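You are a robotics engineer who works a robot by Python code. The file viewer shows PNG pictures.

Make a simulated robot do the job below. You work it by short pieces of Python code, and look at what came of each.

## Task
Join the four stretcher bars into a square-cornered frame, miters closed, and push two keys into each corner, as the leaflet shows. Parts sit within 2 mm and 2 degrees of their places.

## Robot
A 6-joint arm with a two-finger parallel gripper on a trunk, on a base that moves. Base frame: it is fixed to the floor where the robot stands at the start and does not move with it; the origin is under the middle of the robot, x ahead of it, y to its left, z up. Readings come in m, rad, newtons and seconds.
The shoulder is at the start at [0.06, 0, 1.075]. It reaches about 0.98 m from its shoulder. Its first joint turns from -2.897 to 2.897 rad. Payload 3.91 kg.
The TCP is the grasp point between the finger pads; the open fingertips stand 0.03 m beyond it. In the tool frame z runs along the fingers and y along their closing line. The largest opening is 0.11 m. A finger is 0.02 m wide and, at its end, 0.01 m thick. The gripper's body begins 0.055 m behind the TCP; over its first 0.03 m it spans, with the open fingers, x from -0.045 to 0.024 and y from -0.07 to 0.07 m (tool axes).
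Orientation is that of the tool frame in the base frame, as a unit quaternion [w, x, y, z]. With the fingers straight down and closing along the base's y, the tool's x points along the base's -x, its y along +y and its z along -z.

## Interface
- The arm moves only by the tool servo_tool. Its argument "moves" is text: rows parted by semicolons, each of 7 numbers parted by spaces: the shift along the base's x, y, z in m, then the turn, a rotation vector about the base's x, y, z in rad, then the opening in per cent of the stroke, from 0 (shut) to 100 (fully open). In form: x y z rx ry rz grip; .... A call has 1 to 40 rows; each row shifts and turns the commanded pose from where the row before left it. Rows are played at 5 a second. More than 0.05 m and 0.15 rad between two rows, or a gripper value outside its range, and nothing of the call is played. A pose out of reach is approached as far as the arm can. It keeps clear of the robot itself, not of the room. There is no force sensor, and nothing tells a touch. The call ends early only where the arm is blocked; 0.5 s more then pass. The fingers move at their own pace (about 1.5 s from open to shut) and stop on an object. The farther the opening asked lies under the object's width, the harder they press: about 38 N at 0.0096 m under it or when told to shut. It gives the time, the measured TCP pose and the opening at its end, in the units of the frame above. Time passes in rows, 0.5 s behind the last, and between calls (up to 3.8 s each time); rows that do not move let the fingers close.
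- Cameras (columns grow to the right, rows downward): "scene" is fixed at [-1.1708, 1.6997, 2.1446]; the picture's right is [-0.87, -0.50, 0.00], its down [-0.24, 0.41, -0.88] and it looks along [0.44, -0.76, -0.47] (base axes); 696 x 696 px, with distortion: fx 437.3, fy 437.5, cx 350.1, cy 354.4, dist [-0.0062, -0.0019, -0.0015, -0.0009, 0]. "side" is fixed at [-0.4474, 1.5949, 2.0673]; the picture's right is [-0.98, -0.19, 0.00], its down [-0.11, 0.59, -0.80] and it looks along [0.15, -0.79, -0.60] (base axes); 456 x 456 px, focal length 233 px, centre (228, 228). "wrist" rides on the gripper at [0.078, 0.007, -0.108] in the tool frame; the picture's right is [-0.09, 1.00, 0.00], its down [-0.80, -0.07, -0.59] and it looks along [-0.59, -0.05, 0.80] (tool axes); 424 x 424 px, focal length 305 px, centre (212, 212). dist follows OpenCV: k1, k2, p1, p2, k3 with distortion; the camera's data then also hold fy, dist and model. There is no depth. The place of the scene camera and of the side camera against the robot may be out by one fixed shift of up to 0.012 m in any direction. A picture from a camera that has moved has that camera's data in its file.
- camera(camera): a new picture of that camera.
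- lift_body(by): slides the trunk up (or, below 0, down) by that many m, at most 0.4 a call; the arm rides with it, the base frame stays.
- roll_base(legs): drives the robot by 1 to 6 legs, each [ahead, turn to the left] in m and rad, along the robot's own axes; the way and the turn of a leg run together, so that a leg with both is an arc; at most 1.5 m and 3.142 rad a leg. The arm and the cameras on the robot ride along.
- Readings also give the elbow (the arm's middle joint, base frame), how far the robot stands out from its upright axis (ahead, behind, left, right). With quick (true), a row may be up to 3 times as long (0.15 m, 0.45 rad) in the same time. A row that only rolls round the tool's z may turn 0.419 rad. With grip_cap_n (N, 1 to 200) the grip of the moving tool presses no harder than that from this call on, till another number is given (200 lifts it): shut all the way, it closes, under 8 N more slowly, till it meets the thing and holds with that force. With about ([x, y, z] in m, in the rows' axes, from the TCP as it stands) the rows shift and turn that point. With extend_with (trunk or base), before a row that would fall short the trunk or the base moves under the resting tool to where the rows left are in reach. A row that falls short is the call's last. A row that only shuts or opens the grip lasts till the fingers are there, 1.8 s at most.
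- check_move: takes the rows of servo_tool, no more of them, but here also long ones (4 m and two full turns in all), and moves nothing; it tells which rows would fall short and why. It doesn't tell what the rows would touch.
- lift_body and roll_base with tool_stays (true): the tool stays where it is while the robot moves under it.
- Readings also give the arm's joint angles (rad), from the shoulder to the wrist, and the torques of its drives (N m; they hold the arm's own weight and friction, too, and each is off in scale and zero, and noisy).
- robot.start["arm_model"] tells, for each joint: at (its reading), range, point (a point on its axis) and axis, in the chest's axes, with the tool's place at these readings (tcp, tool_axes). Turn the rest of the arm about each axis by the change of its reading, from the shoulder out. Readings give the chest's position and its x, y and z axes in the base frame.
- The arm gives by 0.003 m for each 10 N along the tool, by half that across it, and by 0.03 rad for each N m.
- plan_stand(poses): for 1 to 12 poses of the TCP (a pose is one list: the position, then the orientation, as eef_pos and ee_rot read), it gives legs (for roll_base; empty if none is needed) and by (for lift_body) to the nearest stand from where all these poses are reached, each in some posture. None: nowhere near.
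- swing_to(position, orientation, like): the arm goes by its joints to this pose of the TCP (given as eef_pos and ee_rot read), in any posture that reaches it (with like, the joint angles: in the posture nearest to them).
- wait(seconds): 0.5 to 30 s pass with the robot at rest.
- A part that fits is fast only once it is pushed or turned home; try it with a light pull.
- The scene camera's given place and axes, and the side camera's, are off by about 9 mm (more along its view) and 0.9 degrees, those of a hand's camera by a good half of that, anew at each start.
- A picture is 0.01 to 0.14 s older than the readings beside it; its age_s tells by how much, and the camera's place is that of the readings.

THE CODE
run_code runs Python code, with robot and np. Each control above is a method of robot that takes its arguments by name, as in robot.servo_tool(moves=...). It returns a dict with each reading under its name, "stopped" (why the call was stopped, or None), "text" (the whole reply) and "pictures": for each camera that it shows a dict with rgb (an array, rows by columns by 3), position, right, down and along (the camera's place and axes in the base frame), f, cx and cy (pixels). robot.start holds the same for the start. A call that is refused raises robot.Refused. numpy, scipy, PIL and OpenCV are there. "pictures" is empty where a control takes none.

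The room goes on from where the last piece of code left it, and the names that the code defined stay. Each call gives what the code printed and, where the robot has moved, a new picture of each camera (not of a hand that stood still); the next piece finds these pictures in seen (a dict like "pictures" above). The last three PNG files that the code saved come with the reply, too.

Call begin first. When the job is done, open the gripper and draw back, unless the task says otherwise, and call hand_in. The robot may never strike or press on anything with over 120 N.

Request:
begin()

```text
The code runs in /workdir/runs/start0.
clock: 0.0
eef_pos: [0.2891, -0.1984, 1.1058]
ee_rot: [0.0, 0.001, 1.0, 0.0]
opening: 0.11
joint angles: [0.714, -0.168, 0.0, 2.3, 0.0, 1.007, -0.714]
joint torques: [-0.01, -6.96, -0.54, -8.33, -0.03, 0.04, 0.01]
elbow: [0.0374, 0.0208, 1.4793]
trunk travel left (down, up): [-0.5, 0.11]
robot x, y, heading: [0.0041, -0.0009, 0.001]
stands out: [0.347, 0.26, 0.263, 0.269]
chest position: [-0.001, -0.0013, 1.0757]
chest axes: [[1.0, 0.0, 0.0], [0.0, 1.0, 0.0], [0.0, 0.0, 1.0]]
at 0 s; pictures: scene, wrist, side
```

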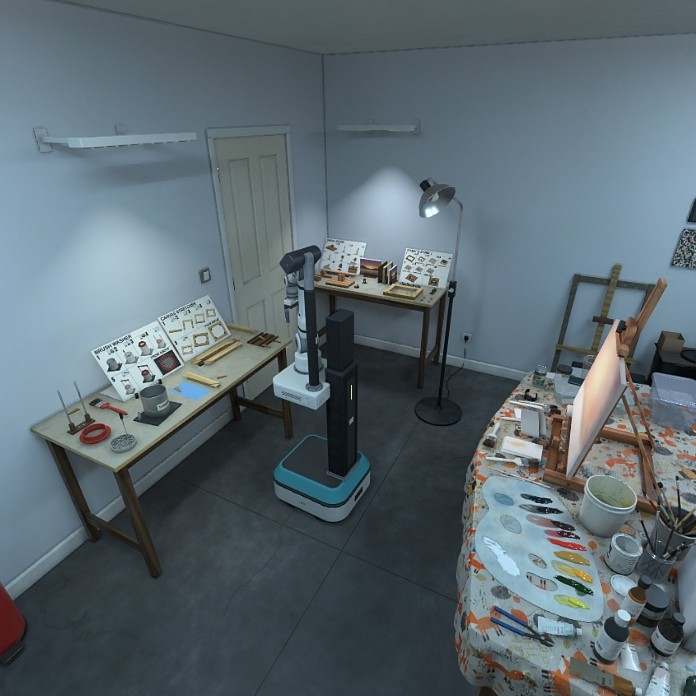

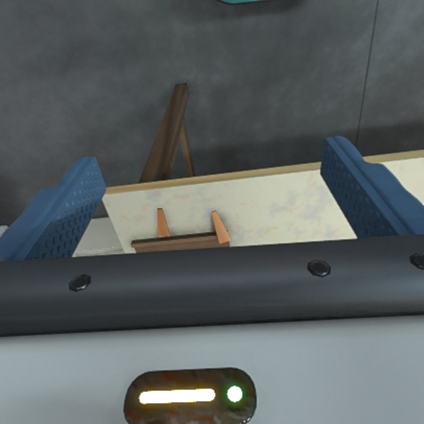

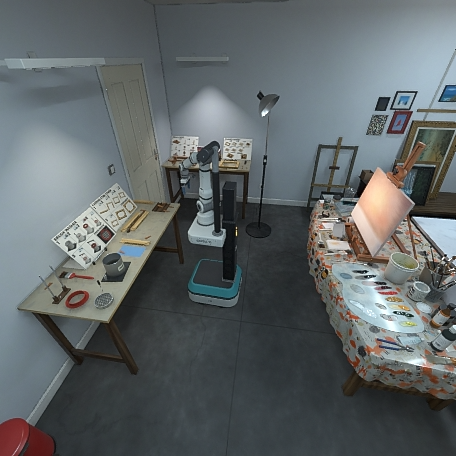

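```python
import numpy as np, cv2, json
from PIL import Image
s=robot.start
for k,v in s.items():
    if k!='pictures': print(k, v)
for k,p in s['pictures'].items():
    print(k,{a:(b if a!='rgb' else b.shape) for a,b in p.items()})
im=Image.fromarray(s['pictures']['scene']['rgb'])
im.crop((80,270,310,450)).resize((1150,900),Image.LANCZOS).save('a.png')
im.crop((300,220,470,320)).resize((1190,700),Image.LANCZOS).save('b.png')
```

```text
stopped None
text clock: 0.0
eef_pos: [0.2891, -0.1984, 1.1058]
ee_rot: [0.0, 0.001, 1.0, 0.0]
opening: 0.11
joint angles: [0.714, -0.168, 0.0, 2.3, 0.0, 1.007, -0.714]
joint torques: [-0.01, -6.96, -0.54, -8.33, -0.03, 0.04, 0.01]
elbow: [0.0374, 0.0208, 1.4793]
trunk travel left (down, up): [-0.5, 0.11]
robot x, y, heading: [0.0041, -0.0009, 0.001]
stands out: [0.347, 0.26, 0.263, 0.269]
chest position: [-0.001, -0.0013, 1.0757]
chest axes: [[1.0, 0.0, 0.0], [0.0, 1.0, 0.0], [0.0, 0.0, 1.0]]
clock 0.0
eef_pos [0.2891, -0.1984, 1.1058]
ee_rot [0.0, 0.001, 1.0, 0.0]
opening 0.11
joint angles [0.714, -0.168, 0.0, 2.3, 0.0, 1.007, -0.714]
joint torques [-0.01, -6.96, -0.54, -8.33, -0.03, 0.04, 0.01]
elbow [0.0374, 0.0208, 1.4793]
trunk travel left (down, up) [-0.5, 0.11]
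robot x, y, heading [0.0041, -0.0009, 0.001]
stands out [0.347, 0.26, 0.263, 0.269]
chest position [-0.001, -0.0013, 1.0757]
chest axes [[1.0, 0.0, 0.0], [0.0, 1.0, 0.0], [0.0, 0.0, 1.0]]
arm_model {'at': [0.71401, -0.1672, 0.0, 2.30087, -0.00017, 1.00793, -0.71401], 'range': [[-2.86234, 2.86234], [-1.46608, 2.05949], [0.0, 0.0], [0.03491, 2.56563], [-2.86234, 2.86234], [-2.00713, 2.00713], [-3.00197, 3.00197]], 'point': [[0.06, 0.0, -0.1598], [0.06, 0.0, 0.0002], [0.0449, 0.0131, 0.1185], [0.0378, 0.0192, 0.4009], [0.1288, -0.0596, 0.3696], [0.2896, -0.199, 0.2354], [0.2896, -0.199, 0.1654]], 'axis': [[0.0, 0.0, -1.0], [0.6549, 0.7557, 0.0], [0.0, 0.0, 0.0], [0.6549, 0.7557, 0.0], [0.6391, -0.5539, -0.5337], [0.6549, 0.7557, -0.0001], [0.0, -0.0001, -1.0]], 'slides': [False, False, False, False, False, False, False], 'tcp': [0.2895, -0.199, 0.0304], 'tool_axes': [[-1.0, 0.0, 0.0], [0.0, 1.0, -0.0001], [0.0, -0.0001, -1.0]]}
scene {'position': array([-1.1708,  1.6997,  2.1446]), 'right': array([-0.8665, -0.4991,  0.    ]), 'down': array([-0.2358,  0.4093, -0.8814]), 'along': array([ 0.4399, -0.7637, -0.4724]), 'f': 437.3, 'cx': 350.1, 'cy': 354.4, 'fy': 437.5, 'dist': array([-0.0062, -0.0019, -0.0015, -0.0009,  0.    ]), 'model': 'radial', 'age_s': 0.046, 'rgb': (696, 696, 3)}
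wrist {'position': array([ 0.212 , -0.1925,  1.2122]), 'right': array([ 0.0871,  0.9962, -0.0013]), 'down': array([ 0.8001, -0.0692,  0.5959]), 'along': array([ 0.5936, -0.0529, -0.803 ]), 'f': 305.1, 'cx': 212.0, 'cy': 212.0, 'age_s': 0.042, 'rgb': (424, 424, 3)}
side {'position': array([-0.4474,  1.5949,  2.0673]), 'right': array([-0.9819, -0.1896,  0.    ]), 'down': array([-0.1132,  0.5864, -0.8021]), 'along': array([ 0.152 , -0.7875, -0.5972]), 'f': 233.1, 'cx': 228.0, 'cy': 228.0, 'age_s': 0.044, 'rgb': (456, 456, 3)}
at 0 s; pictures: a.png, b.png
```

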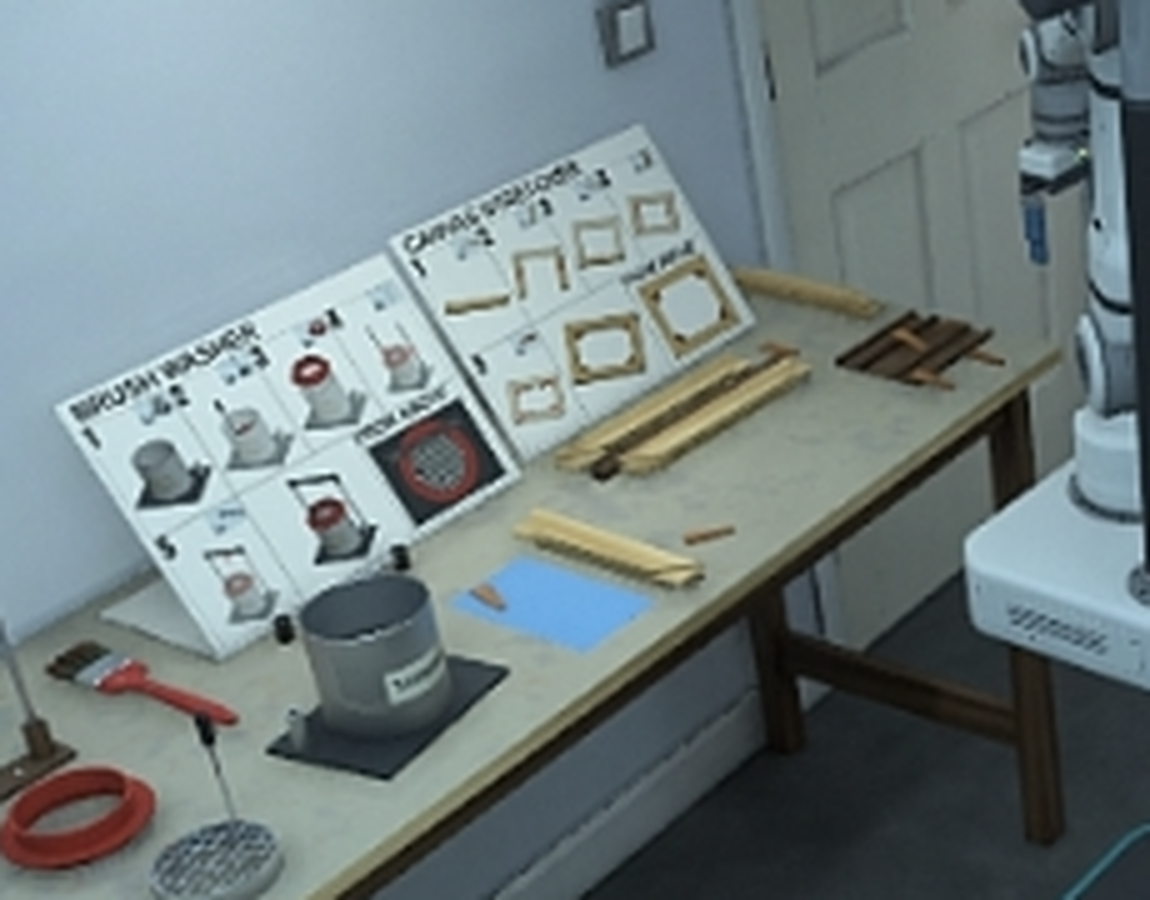

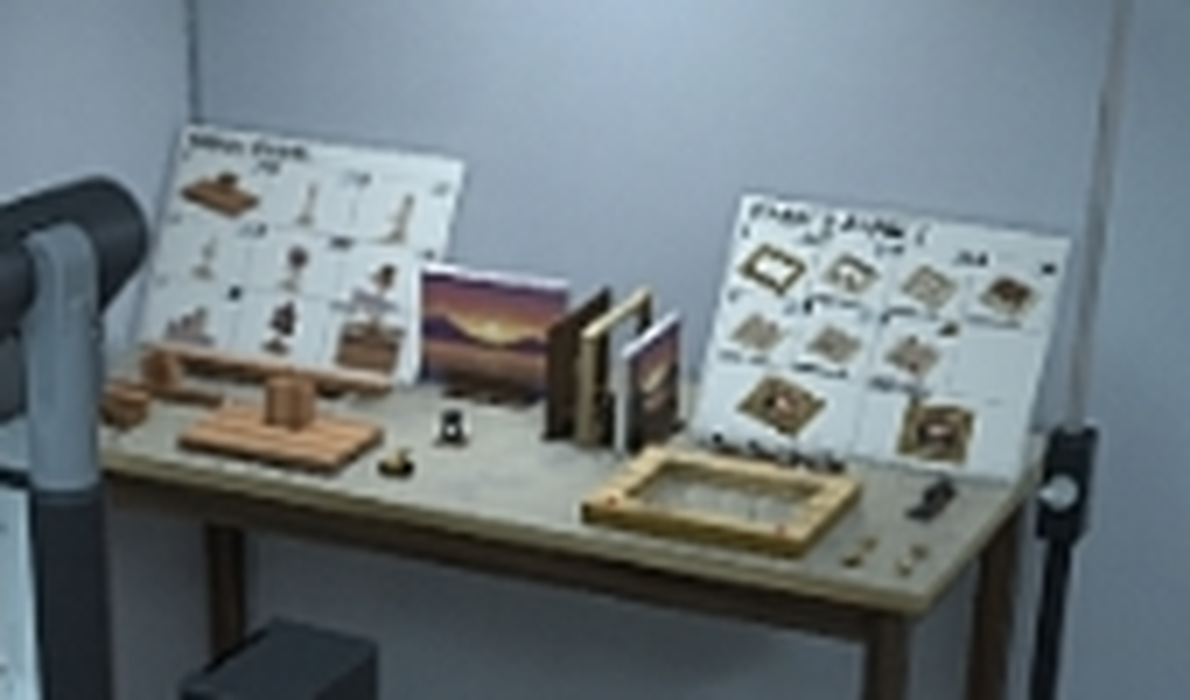

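```python
from scipy.spatial.transform import Rotation as Rot
def ray(p,u,v):
    f=p['f']; fy=p.get('fy',f)
    if 'dist' in p:
        K=np.array([[f,0,p['cx']],[0,fy,p['cy']],[0,0,1]])
        x,y=cv2.undistortPoints(np.array([[[u,v]]],float),K,np.array(p['dist'],float))[0,0]
    else: x,y=(u-p['cx'])/f,(v-p['cy'])/fy
    d=np.array(p['along'])+x*np.array(p['right'])+y*np.array(p['down'])
    return np.array(p['position'],float),d/np.linalg.norm(d)
def onz(p,u,v,z):
    o,d=ray(p,u,v); return o+d*(z-o[2])/d[2]
def tri(obs):
    A=np.zeros((3,3));b=np.zeros(3);rs=[]
    for p,u,v in obs:
        o,d=ray(p,u,v);M=np.eye(3)-np.outer(d,d);A+=M;b+=M@o;rs.append((o,M))
    x=np.linalg.solve(A,b)
    return x,[float(np.linalg.norm(M@(x-o))) for o,M in rs]
def proj(p,X):
    X=np.atleast_2d(X)-np.array(p['position'])
    z=X@p['along'];x=X@p['right']/z;y=X@p['down']/z
    if 'dist' in p:
        k1,k2,p1,p2,k3=p['dist'];r2=x*x+y*y;k=1+k1*r2+k2*r2**2+k3*r2**3
        x,y=x*k+2*p1*x*y+p2*(r2+2*x*x),y*k+p1*(r2+2*y*y)+2*p2*x*y
    return np.stack([p['cx']+p['f']*x,p['cy']+p.get('fy',p['f'])*y],1)
np.set_printoptions(precision=4,suppress=True,linewidth=150)
P=s['pictures']
print(tri([(P['scene'],292,341),(P['side'],181,204)]))
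print(tri([(P['scene'],115,470),(P['side'],110,320)]))
print(tri([(P['scene'],30,430),(P['side'],17,308)]))
print(tri([(P['scene'],292,341),(P['wrist'],103,189)]))
Image.fromarray(P['side']['rgb']).crop((40,170,200,300)).resize((1120,910),Image.LANCZOS).save('a.png')
```

```text
(array([ 0.3679, -0.2369,  0.9163]), [0.011214185855612917, 0.011214185855612699])
(array([0.3301, 1.0079, 0.8903]), [0.005072269702310191, 0.005072269702310265])
(array([0.8974, 1.0432, 0.8949]), [0.00495345512873544, 0.004953455128735512])
(array([ 0.4387, -0.3567,  0.8553]), [0.015490422477880997, 0.015490422477880763])
at 0 s; pictures: a.png
```

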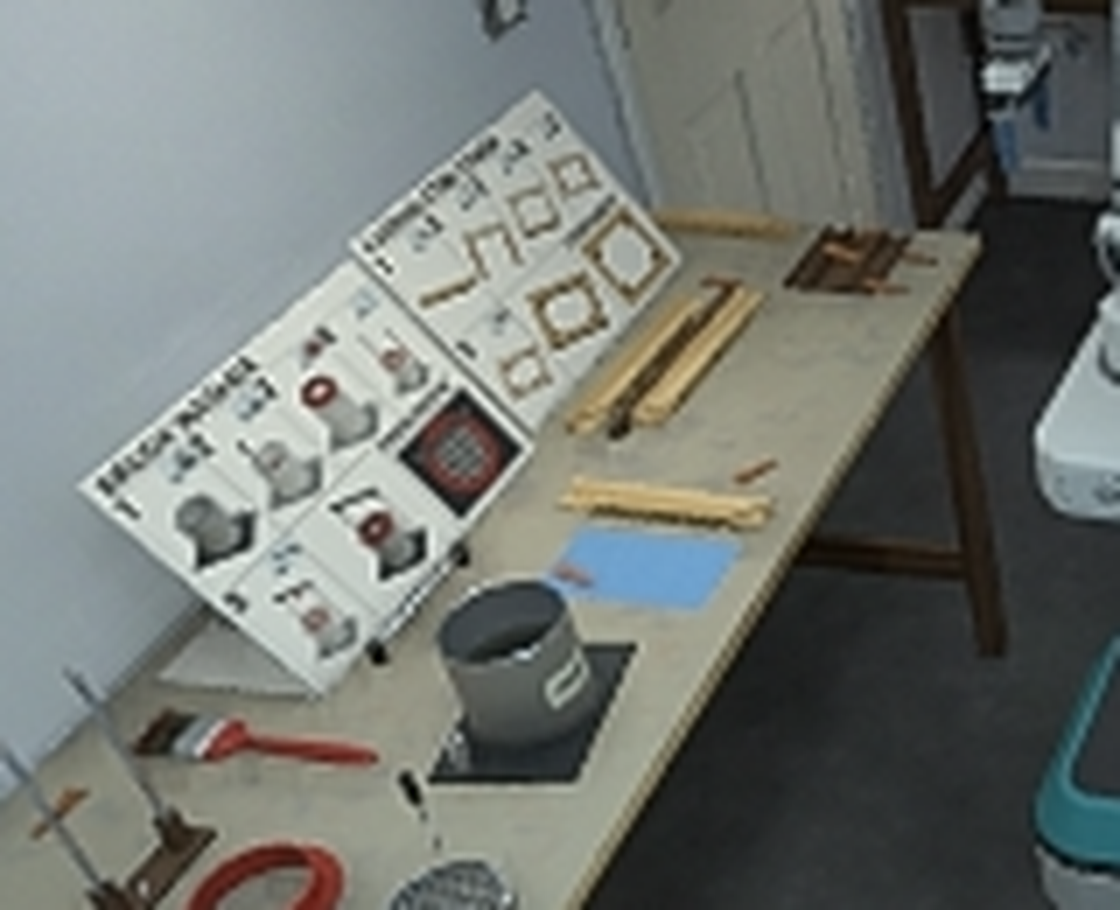

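```python
for z in (0.78,0.82,0.85):
    print(z)
    for n,(u,v) in dict(c1=(292,341),c2=(115,470),c3=(30,430),leafBL=(184,363),leafBR=(231,334),long=(218,352),short=(202,380),short2=(242,328),rack=(263,340),blue=(191,390)).items():
        print(n,onz(P['scene'],u,v,z))
    print('wrist c1',onz(P['wrist'],103,189,z),onz(P['wrist'],424,153,z), 'side c1',onz(P['side'],181,204,z),onz(P['side'],110,320,z))
```

```text
0.78
c1 [ 0.5515 -0.4752  0.78  ]
c2 [0.4598 0.9534 0.78  ]
c3 [1.085  0.9889 0.78  ]
leafBL [0.9581 0.1232 0.78  ]
leafBR [ 1.0015 -0.3464  0.78  ]
long [ 0.88   -0.0952  0.78  ]
short [0.7024 0.2141 0.78  ]
short2 [ 1.0038 -0.4646  0.78  ]
rack [ 0.7376 -0.386   0.78  ]
blue [0.6742 0.3242 0.78  ]
wrist c1 [ 0.4681 -0.3983  0.78  ] [0.4468 0.1144 0.78  ] side c1 [ 0.4572 -0.4304  0.78  ] [0.404  0.9468 0.78  ]
0.82
c1 [ 0.501  -0.4114  0.82  ]
c2 [0.412  0.9752 0.82  ]
c3 [1.0188 1.0097 0.82  ]
leafBL [0.8957 0.1694 0.82  ]
leafBR [ 0.9379 -0.2864  0.82  ]
long [ 0.8198 -0.0426  0.82  ]
short [0.6475 0.2576 0.82  ]
short2 [ 0.9401 -0.4011  0.82  ]
rack [ 0.6817 -0.3248  0.82  ]
blue [0.6201 0.3645 0.82  ]
wrist c1 [ 0.4444 -0.3793  0.82  ] [0.4251 0.086  0.82  ] side c1 [ 0.4291 -0.3675  0.82  ] [0.3776 0.9669 0.82  ]
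0.85
c1 [ 0.4632 -0.3636  0.85  ]
c2 [0.3761 0.9917 0.85  ]
c3 [0.9693 1.0253 0.85  ]
leafBL [0.8489 0.2041 0.85  ]
leafBR [ 0.8901 -0.2414  0.85  ]
long [ 0.7748 -0.0031  0.85  ]
short [0.6063 0.2903 0.85  ]
short2 [ 0.8922 -0.3536  0.85  ]
rack [ 0.6397 -0.279   0.85  ]
blue [0.5795 0.3948 0.85  ]
wrist c1 [ 0.4266 -0.365   0.85  ] [0.4088 0.0647 0.85  ] side c1 [ 0.408  -0.3203  0.85  ] [0.3577 0.982  0.85  ]
at 0 s; pictures: none, as the robot has not moved
```

```python
import pickle,os
st={'r':robot.start,'grip':100.0}
def q2R(q): return Rot.from_quat([q[1],q[2],q[3],q[0]]).as_matrix()
def R2q(R):
    q=Rot.from_matrix(R).as_quat(); return [q[3],q[0],q[1],q[2]]
def pose(): return np.array(st['r']['eef_pos']),q2R(st['r']['ee_rot'])
R0=np.diag([-1.,1,-1])
def Rz(a): return Rot.from_euler('z',a,degrees=True).as_matrix()
def Ry(a): return Rot.from_euler('y',a,degrees=True).as_matrix()
def Rx(a): return Rot.from_euler('x',a,degrees=True).as_matrix()
def mkrows(p0,Ra,p1,Rb,grip,step=0.04,astep=0.12):
    dp=np.array(p1)-p0; rv=Rot.from_matrix(Rb@Ra.T).as_rotvec()
    n=int(max(1,np.ceil(np.linalg.norm(dp)/step),np.ceil(np.linalg.norm(rv)/astep)))
    return [list(dp/n)+list(rv/n)+[grip]]*n
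def fmt(rows): return '; '.join(' '.join('%.6f'%x for x in r) for r in rows)
def servo(rows,**kw):
    for i in range(0,len(rows),40):
        r=robot.servo_tool(moves=fmt(rows[i:i+40]),**kw); st['r']=r
        if r['stopped']: print('STOPPED',r['stopped']); break
    st['grip']=rows[-1][6]
    return r
def go(p=None,R=None,grip=None,step=0.04,astep=0.12,**kw):
    p0,Ra=pose()
    if p is None: p=p0
    if R is None: R=Ra
    if grip is None: grip=st['grip']
    r=servo(mkrows(p0,Ra,p,R,grip,step,astep),**kw)
    p1,Rb=pose()
    print('at',p1,'err mm',(p1-np.array(p))*1000,'rot deg',np.degrees(Rot.from_matrix(Rb@R.T).as_rotvec()),'open',r['opening'],'t',r['clock'])
    return r
pics={}
def snap(name,cam='wrist'):
    r=robot.camera(camera=cam); p=r['pictures'][cam]; p=dict(p); p['tcp']=np.array(r['eef_pos']); p['R']=q2R(r['ee_rot']); pics[name]=p; return p
def show(p,fn='a.png',box=None,scale=2,flip=False):
    im=Image.fromarray(p['rgb'])
    if box: im=im.crop(box)
    im=im.resize((int(im.width*scale),int(im.height*scale)),Image.LANCZOS)
    if flip: im=im.rotate(180)
    im.save(fn)
r=go([0.50,-0.05,1.25],R0)
print(r['text'])
show(snap('o1'),flip=True,scale=2.4)
```

```text
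at [ 0.5012 -0.0509  1.2516] err mm [ 1.2 -0.9  1.6] rot deg [-0.1146  0.     -0.1146] open 0.11 t 2.1
clock: 2.1
eef_pos: [0.5012, -0.0509, 1.2516]
ee_rot: [0.0, 0.001, 1.0, -0.001]
opening: 0.11
joint angles: [0.112, 0.091, 0.0, 1.616, -0.002, 1.436, -0.112]
joint torques: [-0.01, -14.61, -0.57, -9.07, 0.03, -0.04, 0.0]
elbow: [0.1329, -0.0057, 1.4687]
joints allow a turn about the tool's z of: [2.967, -2.793]
trunk travel left (down, up): [-0.5, 0.11]
robot x, y, heading: [0.0041, -0.0009, 0.001]
stands out: [0.547, 0.26, 0.263, 0.263]
chest position: [-0.0012, -0.0014, 1.0757]
chest axes: [[1.0, 0.0, 0.0001], [0.0, 1.0, 0.0001], [-0.0001, -0.0001, 1.0]]
Traceback (most recent call last):
  File "code4", line 43, in <module>
    show(snap('o1'),flip=True,scale=2.4)
         ~~~~^^^^^^
  File "code4", line 34, in snap
    r=robot.camera(camera=cam); p=r['pictures'][cam]; p=dict(p); p['tcp']=np.array(r['eef_pos']); p['R']=q2R(r['ee_rot']); pics[name]=p; return p
                                                                                   ~^^^^^^^^^^^
KeyError: 'eef_pos'
at 2 s; pictures: scene, wrist, side
```

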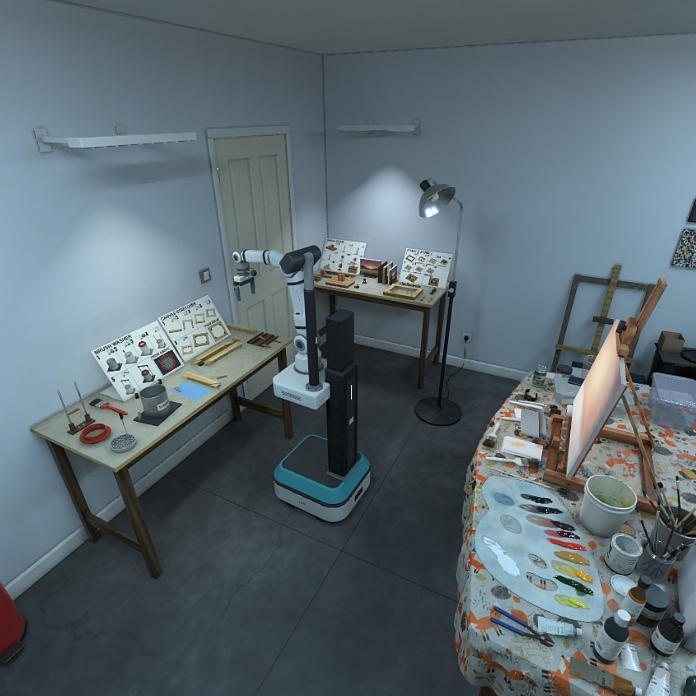

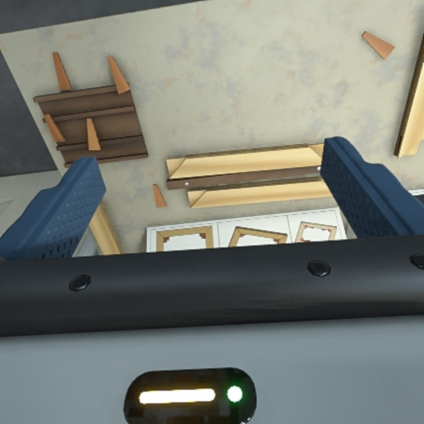

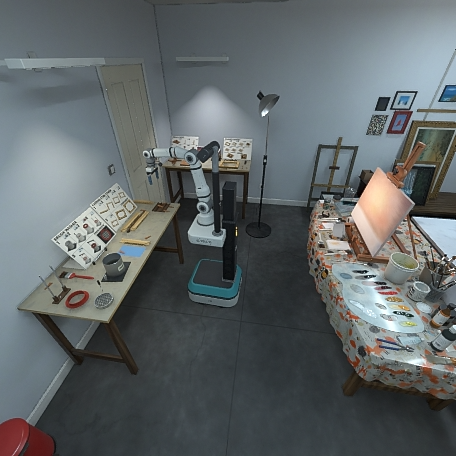

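```python
def snap(name,cam='wrist'):
    r=robot.camera(camera=cam); p=dict(r['pictures'][cam]); p['tcp'],p['R']=pose(); pics[name]=p; return p
p=snap('o1')
Rc=np.stack([p['right'],p['down'],p['along']],1)
CAM_R=p['R'].T@Rc; CAM_T=p['R'].T@(p['position']-p['tcp'])
print(CAM_R,CAM_T)
def lookpose(target,dist,R,uv=(212,120)):
    d=np.array([(uv[0]-212)/305.1,(uv[1]-212)/305.1,1]);d/=np.linalg.norm(d)
    dw=R@CAM_R@d
    return np.array(target)-dist*dw-R@CAM_T
R=Ry(-25)@R0
print(R[:,2])
pp=lookpose([0.96,-0.02,0.96],0.45,R);print(pp)
go(pp,R)
show(snap('l1'),box=(0,0,424,270),flip=True,scale=3)
```

```text
[[-0.0871 -0.8022 -0.5905]
 [ 0.9962 -0.0697 -0.0523]
 [ 0.0009 -0.593   0.8053]] [ 0.0774  0.0066 -0.1078]
[ 0.4226  0.     -0.9063]
[ 0.7604 -0.0131  1.2158]
at [ 0.7606 -0.0112  1.2117] err mm [ 0.1808  1.9457 -4.0984] rot deg [ 0.0623 -0.1819  0.2485] open 0.11 t 4.0
at 4 s; pictures: scene, wrist, side, a.png
```

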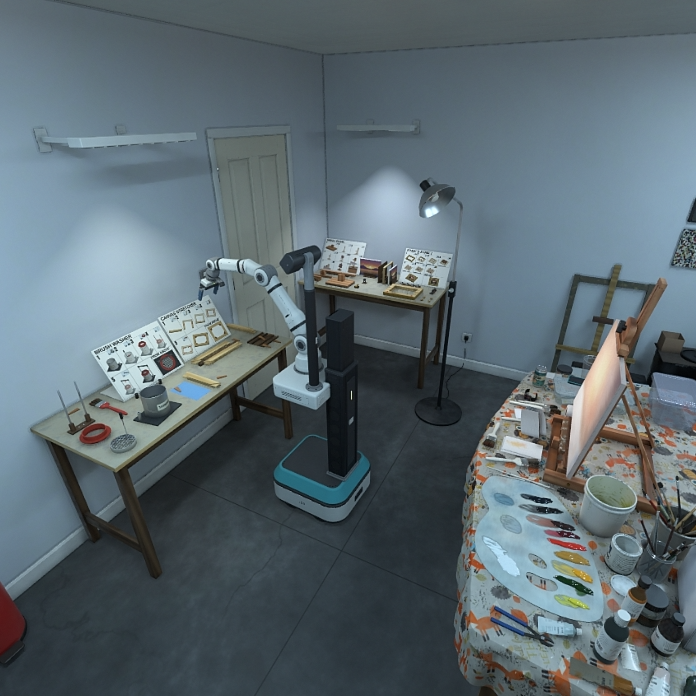

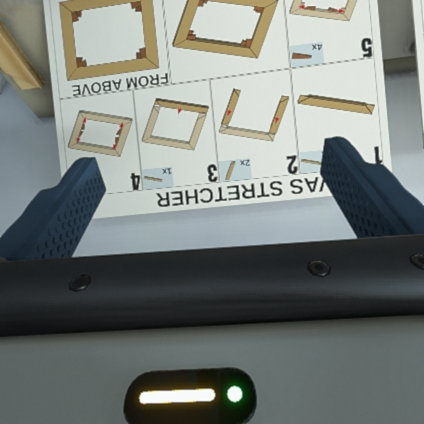

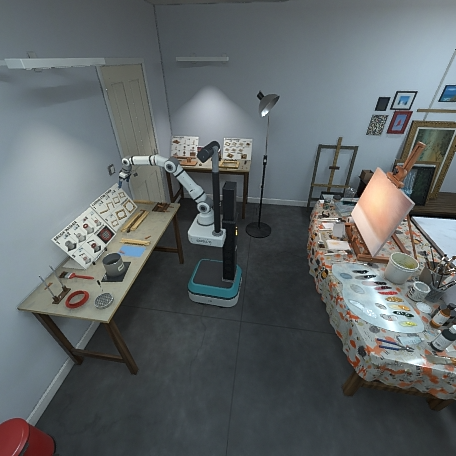

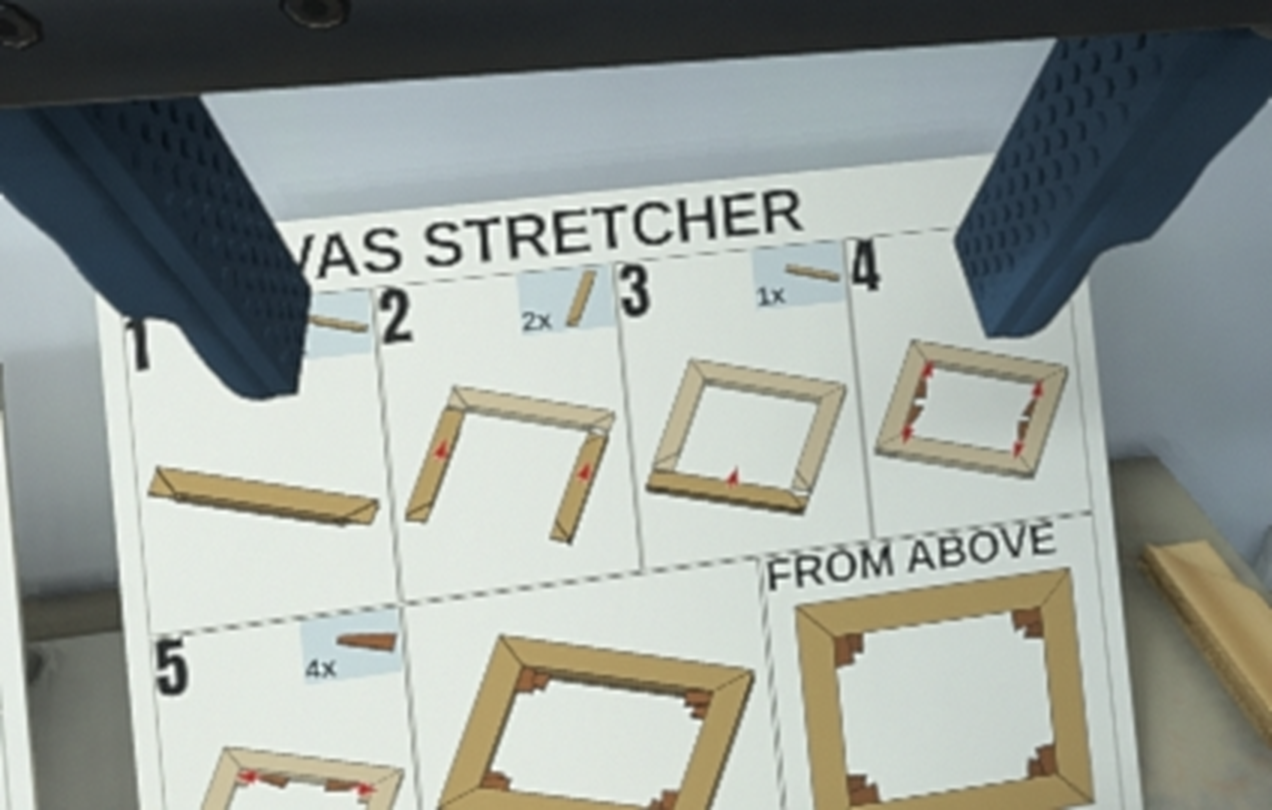

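```python
R=Ry(-30)@R0
pp=lookpose([0.94,-0.02,0.90],0.45,R);print(pp)
go(pp,R)
show(snap('l2'),box=(0,0,424,270),flip=True,scale=3)
```

```text
[ 0.7189 -0.0131  1.1374]
at [ 0.7208 -0.0149  1.1363] err mm [ 1.9157 -1.7543 -1.1304] rot deg [-0.1106  0.2331 -0.0296] open 0.11 t 5.1
at 5 s; pictures: scene, wrist, side, a.png
```

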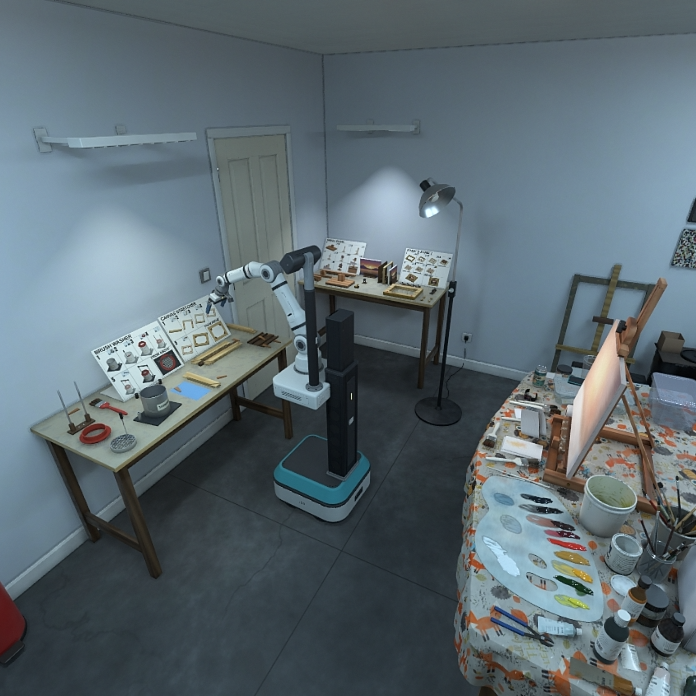

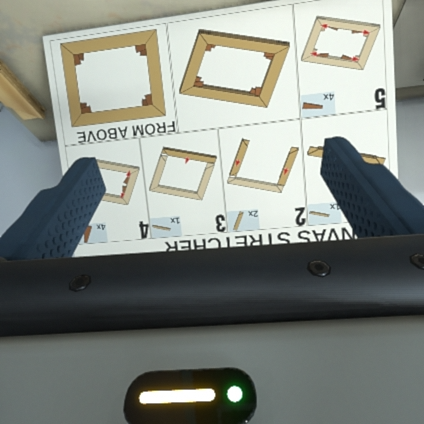

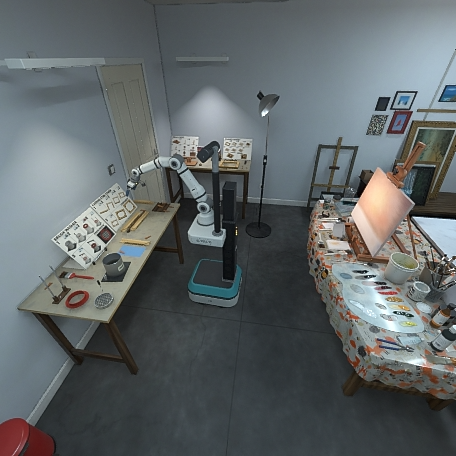

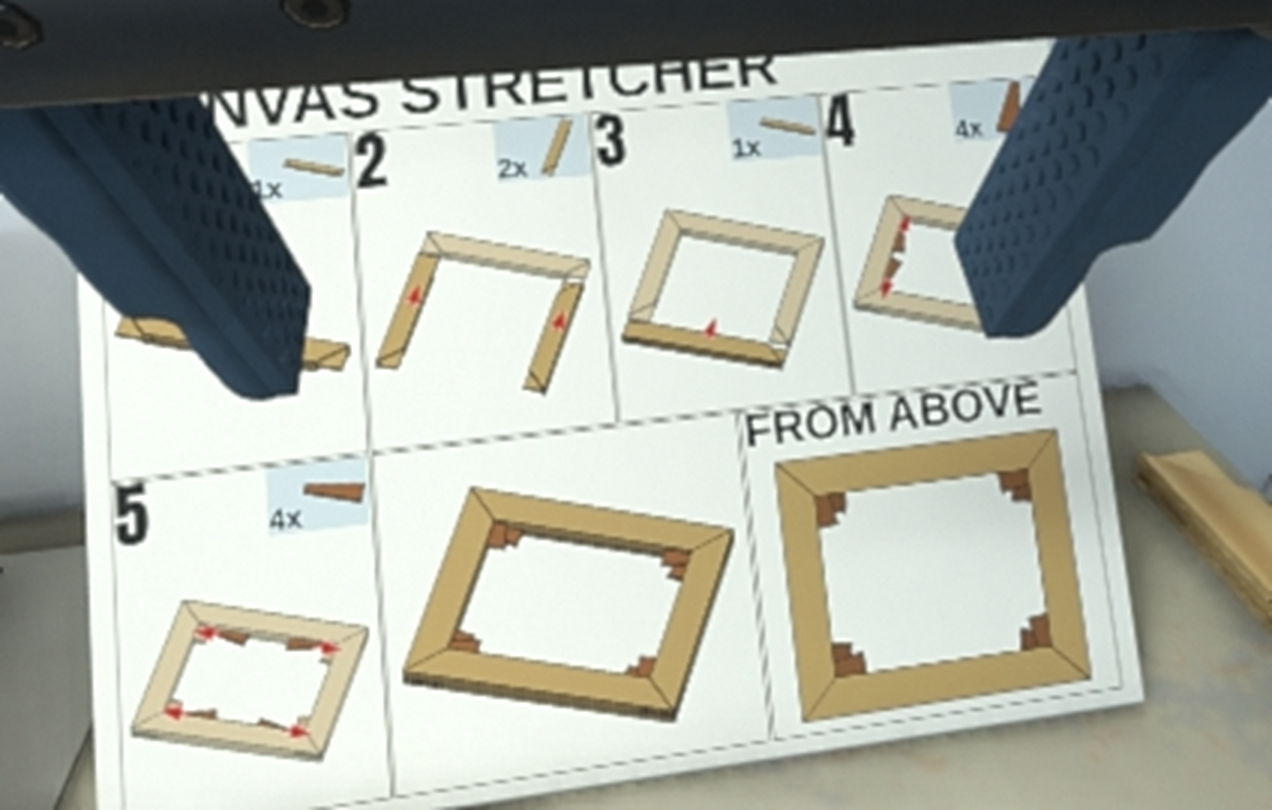

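```python
def fl(x,y,s=3,box=(0,0,424,270)): return (box[2]-x/s-0.5,box[3]-y/s-0.5)
L={}
for n,a,b in [('fa_tl',(796,608),(776,464)),('fa_tr',(1070,568),(1057,430)),('fin_tl',(502,635),(473,488)),('p2',(455,387),(430,232)),('p5',(227,747),(184,601)),('p3',(846,385),(824,239)),('bar',(1143,552),(1138,458))]:
    x,e=tri([(pics['l1'],*fl(*a)),(pics['l2'],*fl(*b))]);L[n]=x;print(n,x,e)
print(tri([(pics['o1'],147,228),(pics['l2'],43,36)]))
```

```text
fa_tl [ 0.8968 -0.08    0.9197] [0.0007975971341247067, 0.0007975971341247098]
fa_tr [ 0.906  -0.2072  0.9164] [0.0005498260418356041, 0.0005498260418357485]
fin_tl [0.8944 0.0464 0.9234] [0.0009685873374573932, 0.0009685873374574228]
p2 [0.945  0.0583 1.0165] [0.0006796024138420175, 0.0006796024138420842]
p5 [0.8731 0.16   0.899 ] [0.0011402907344165158, 0.0011402907344164992]
p3 [ 0.9464 -0.1105  0.9983] [0.0005988563012150026, 0.0005988563012149584]
bar [ 0.9719 -0.299   0.8334] [0.00028087548215484793, 0.0002808754821547304]
(array([ 0.8552, -0.2343,  0.8112]), [0.0028427325484891813, 0.00284273254848902])
at 5 s; pictures: none, as the robot has not moved
```

```python
R=Ry(-42)@R0
ims=[]
for i,t in enumerate([(0.878,-0.145,0.878),(0.872,0.0,0.878),(0.868,0.135,0.882)]):
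    go(lookpose(t,0.23,R,(212,110)),R)
    show(snap('lc%d'%i),fn='abc'[i]+'.png',box=(0,0,424,260),flip=True,scale=3)
```

```text
at [ 0.8073 -0.1432  0.9681] err mm [-1.6473  2.1009  2.7861] rot deg [-0.1481 -0.0915  0.0659] open 0.11 t 6.7
at [0.8019 0.0013 0.9624] err mm [-1.0473  1.6009 -2.9139] rot deg [0.107  0.2707 0.0411] open 0.11 t 8.1
at [0.7977 0.1313 0.9731] err mm [-1.2473 -3.3991  3.7861] rot deg [ 0.2713 -0.0915 -0.387 ] open 0.11 t 9.3
at 9 s; pictures: scene, wrist, side, a.png, b.png, c.png
```

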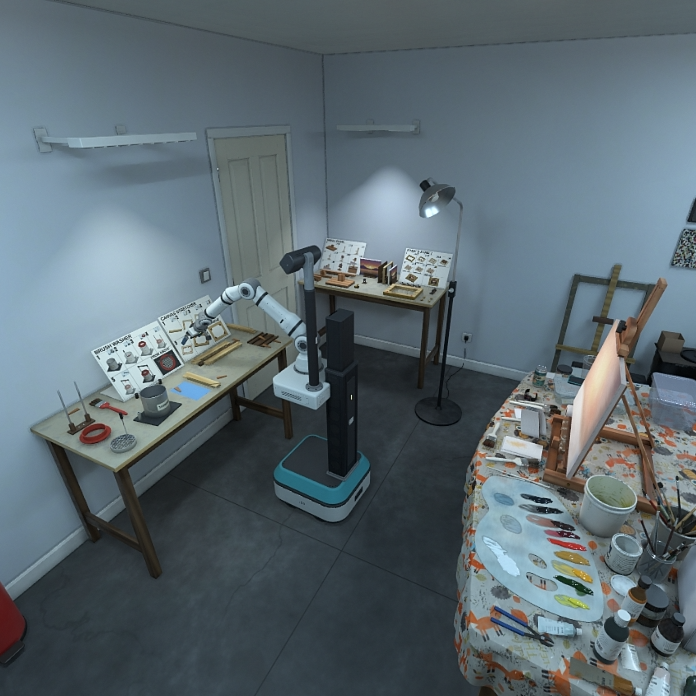

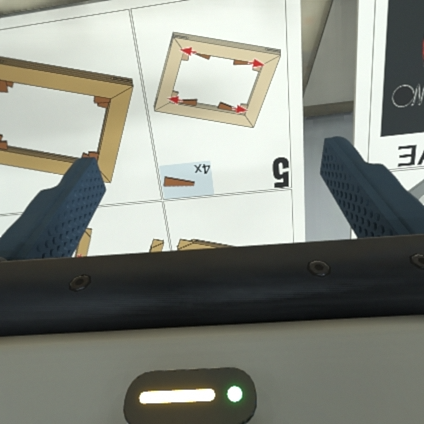

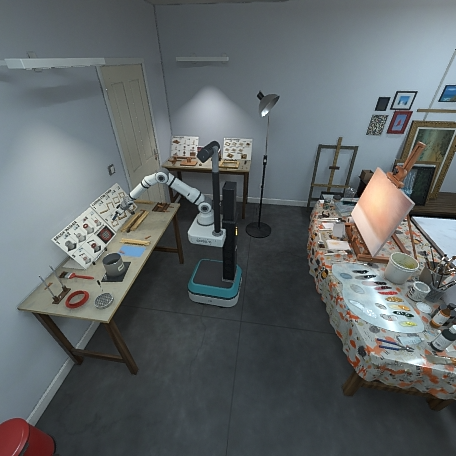

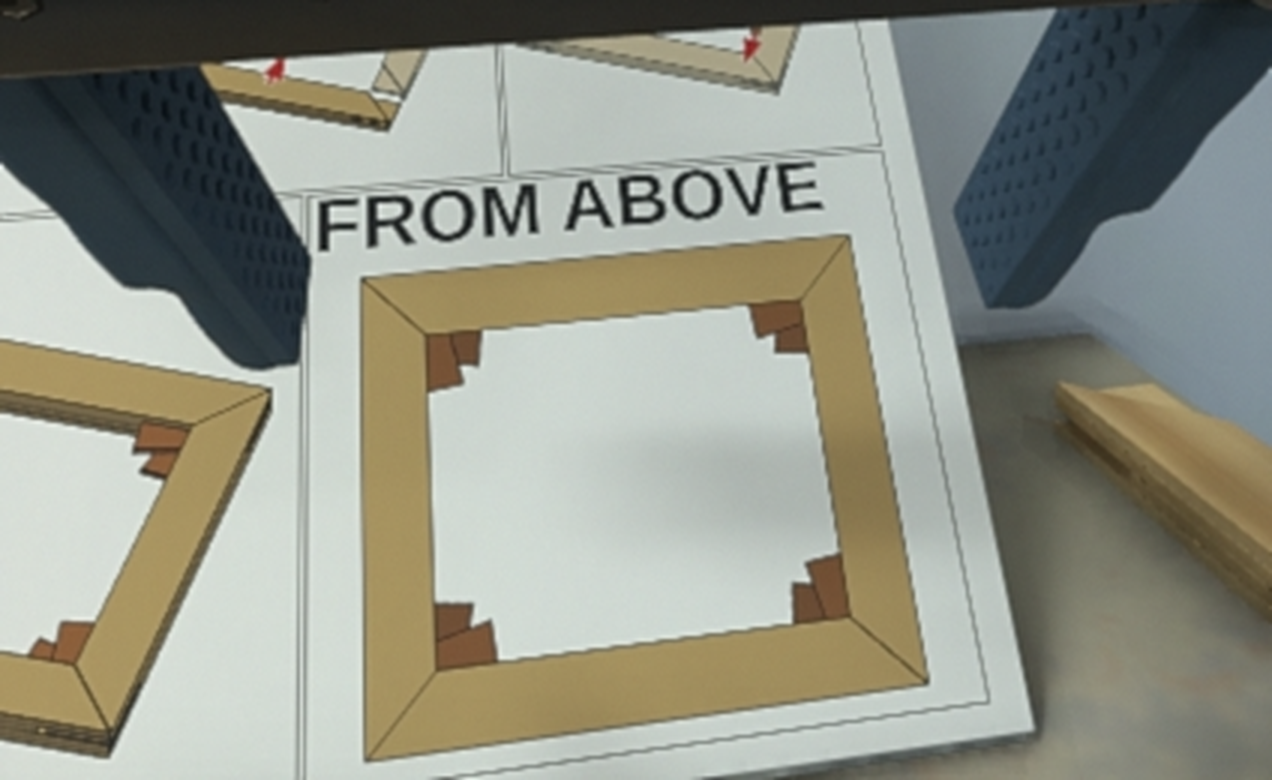

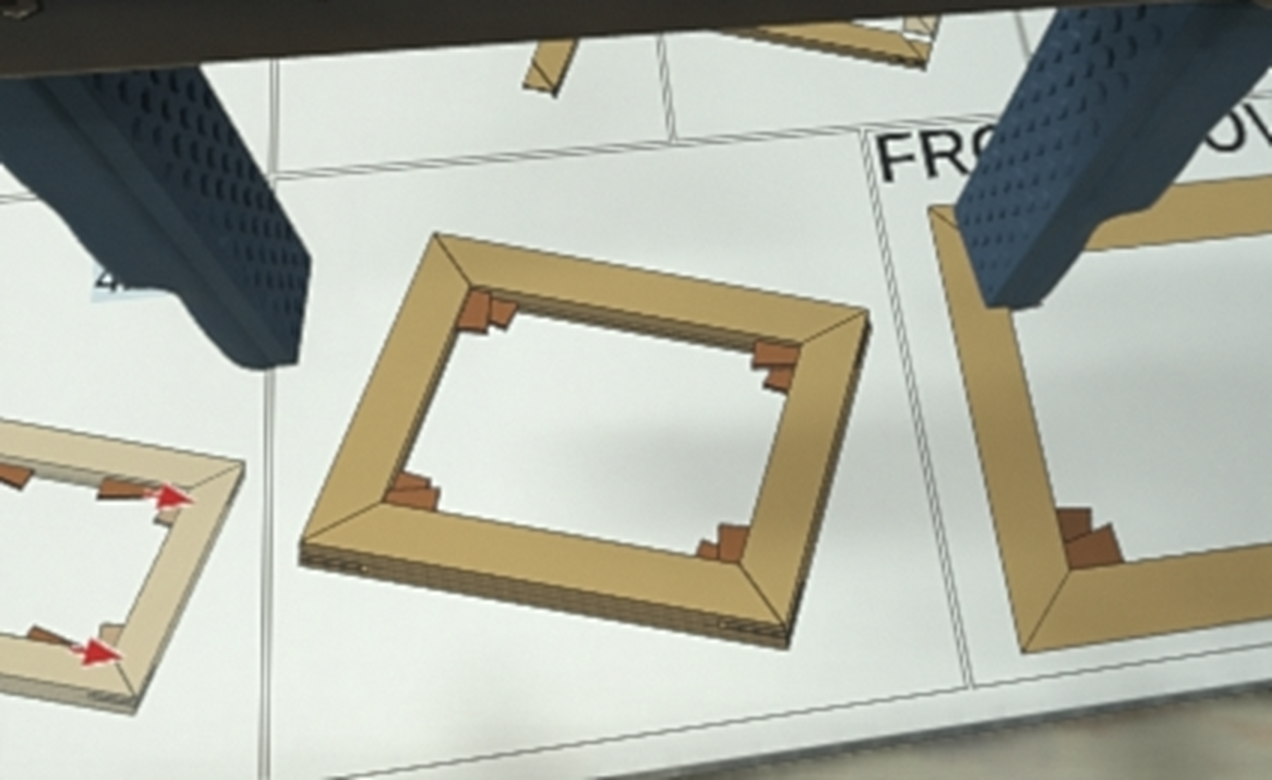

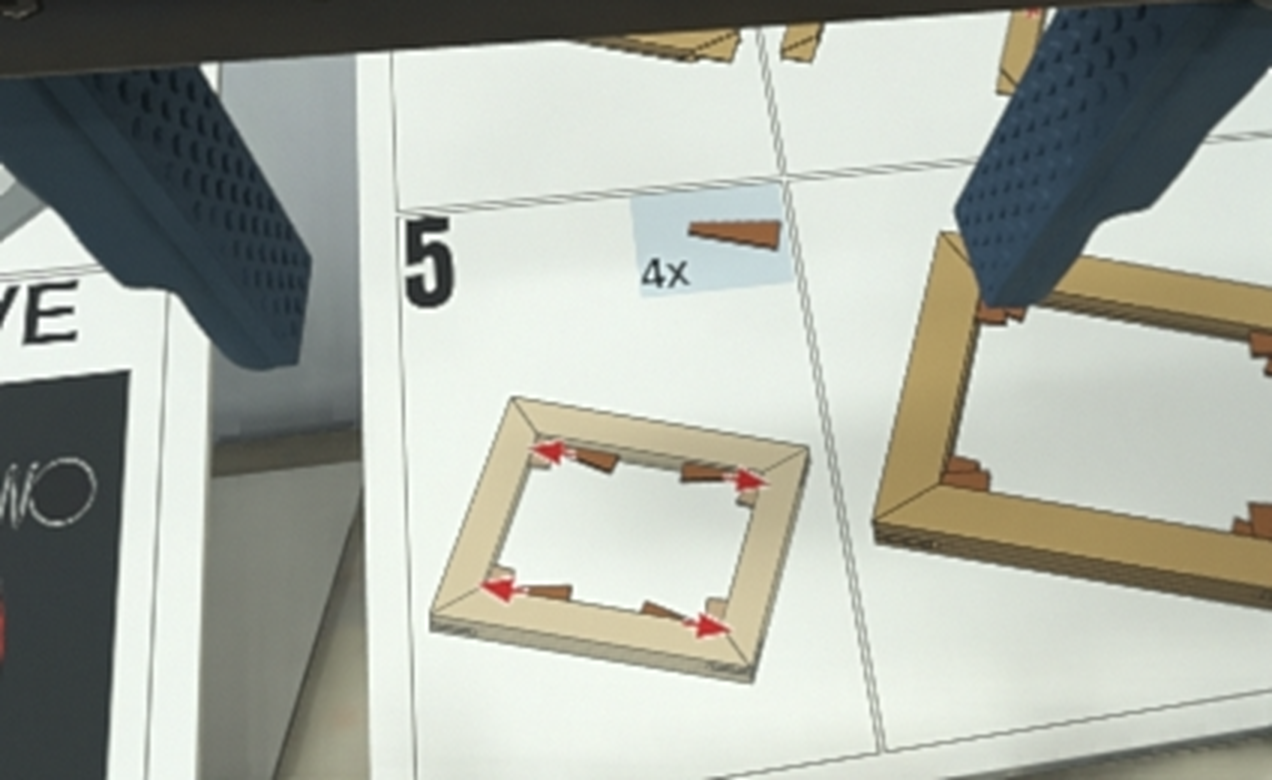

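```python
R=Ry(-42)@R0
for i,t in enumerate([(0.935,0.12,1.0),(0.94,-0.05,0.995),(0.94,-0.17,0.99)]):
    go(lookpose(t,0.22,R,(212,110)),R)
    show(snap('lu%d'%i),fn='abc'[i]+'.png',box=(0,0,424,260),flip=True,scale=3)
```

```text
at [0.8725 0.1202 1.0802] err mm [-2.0875  0.7761 -2.0863] rot deg [-0.1232 -0.0915  0.321 ] open 0.11 t 10.7
at [ 0.88   -0.049   1.0799] err mm [0.4125 1.5761 2.6137] rot deg [-0.0162 -0.1984  0.362 ] open 0.11 t 12.1
at [ 0.8819 -0.1726  1.0693] err mm [ 2.3125 -2.0239 -2.9863] rot deg [-0.214  -0.1984 -0.0821] open 0.11 t 13.3
at 13 s; pictures: scene, wrist, side, a.png, b.png, c.png
```

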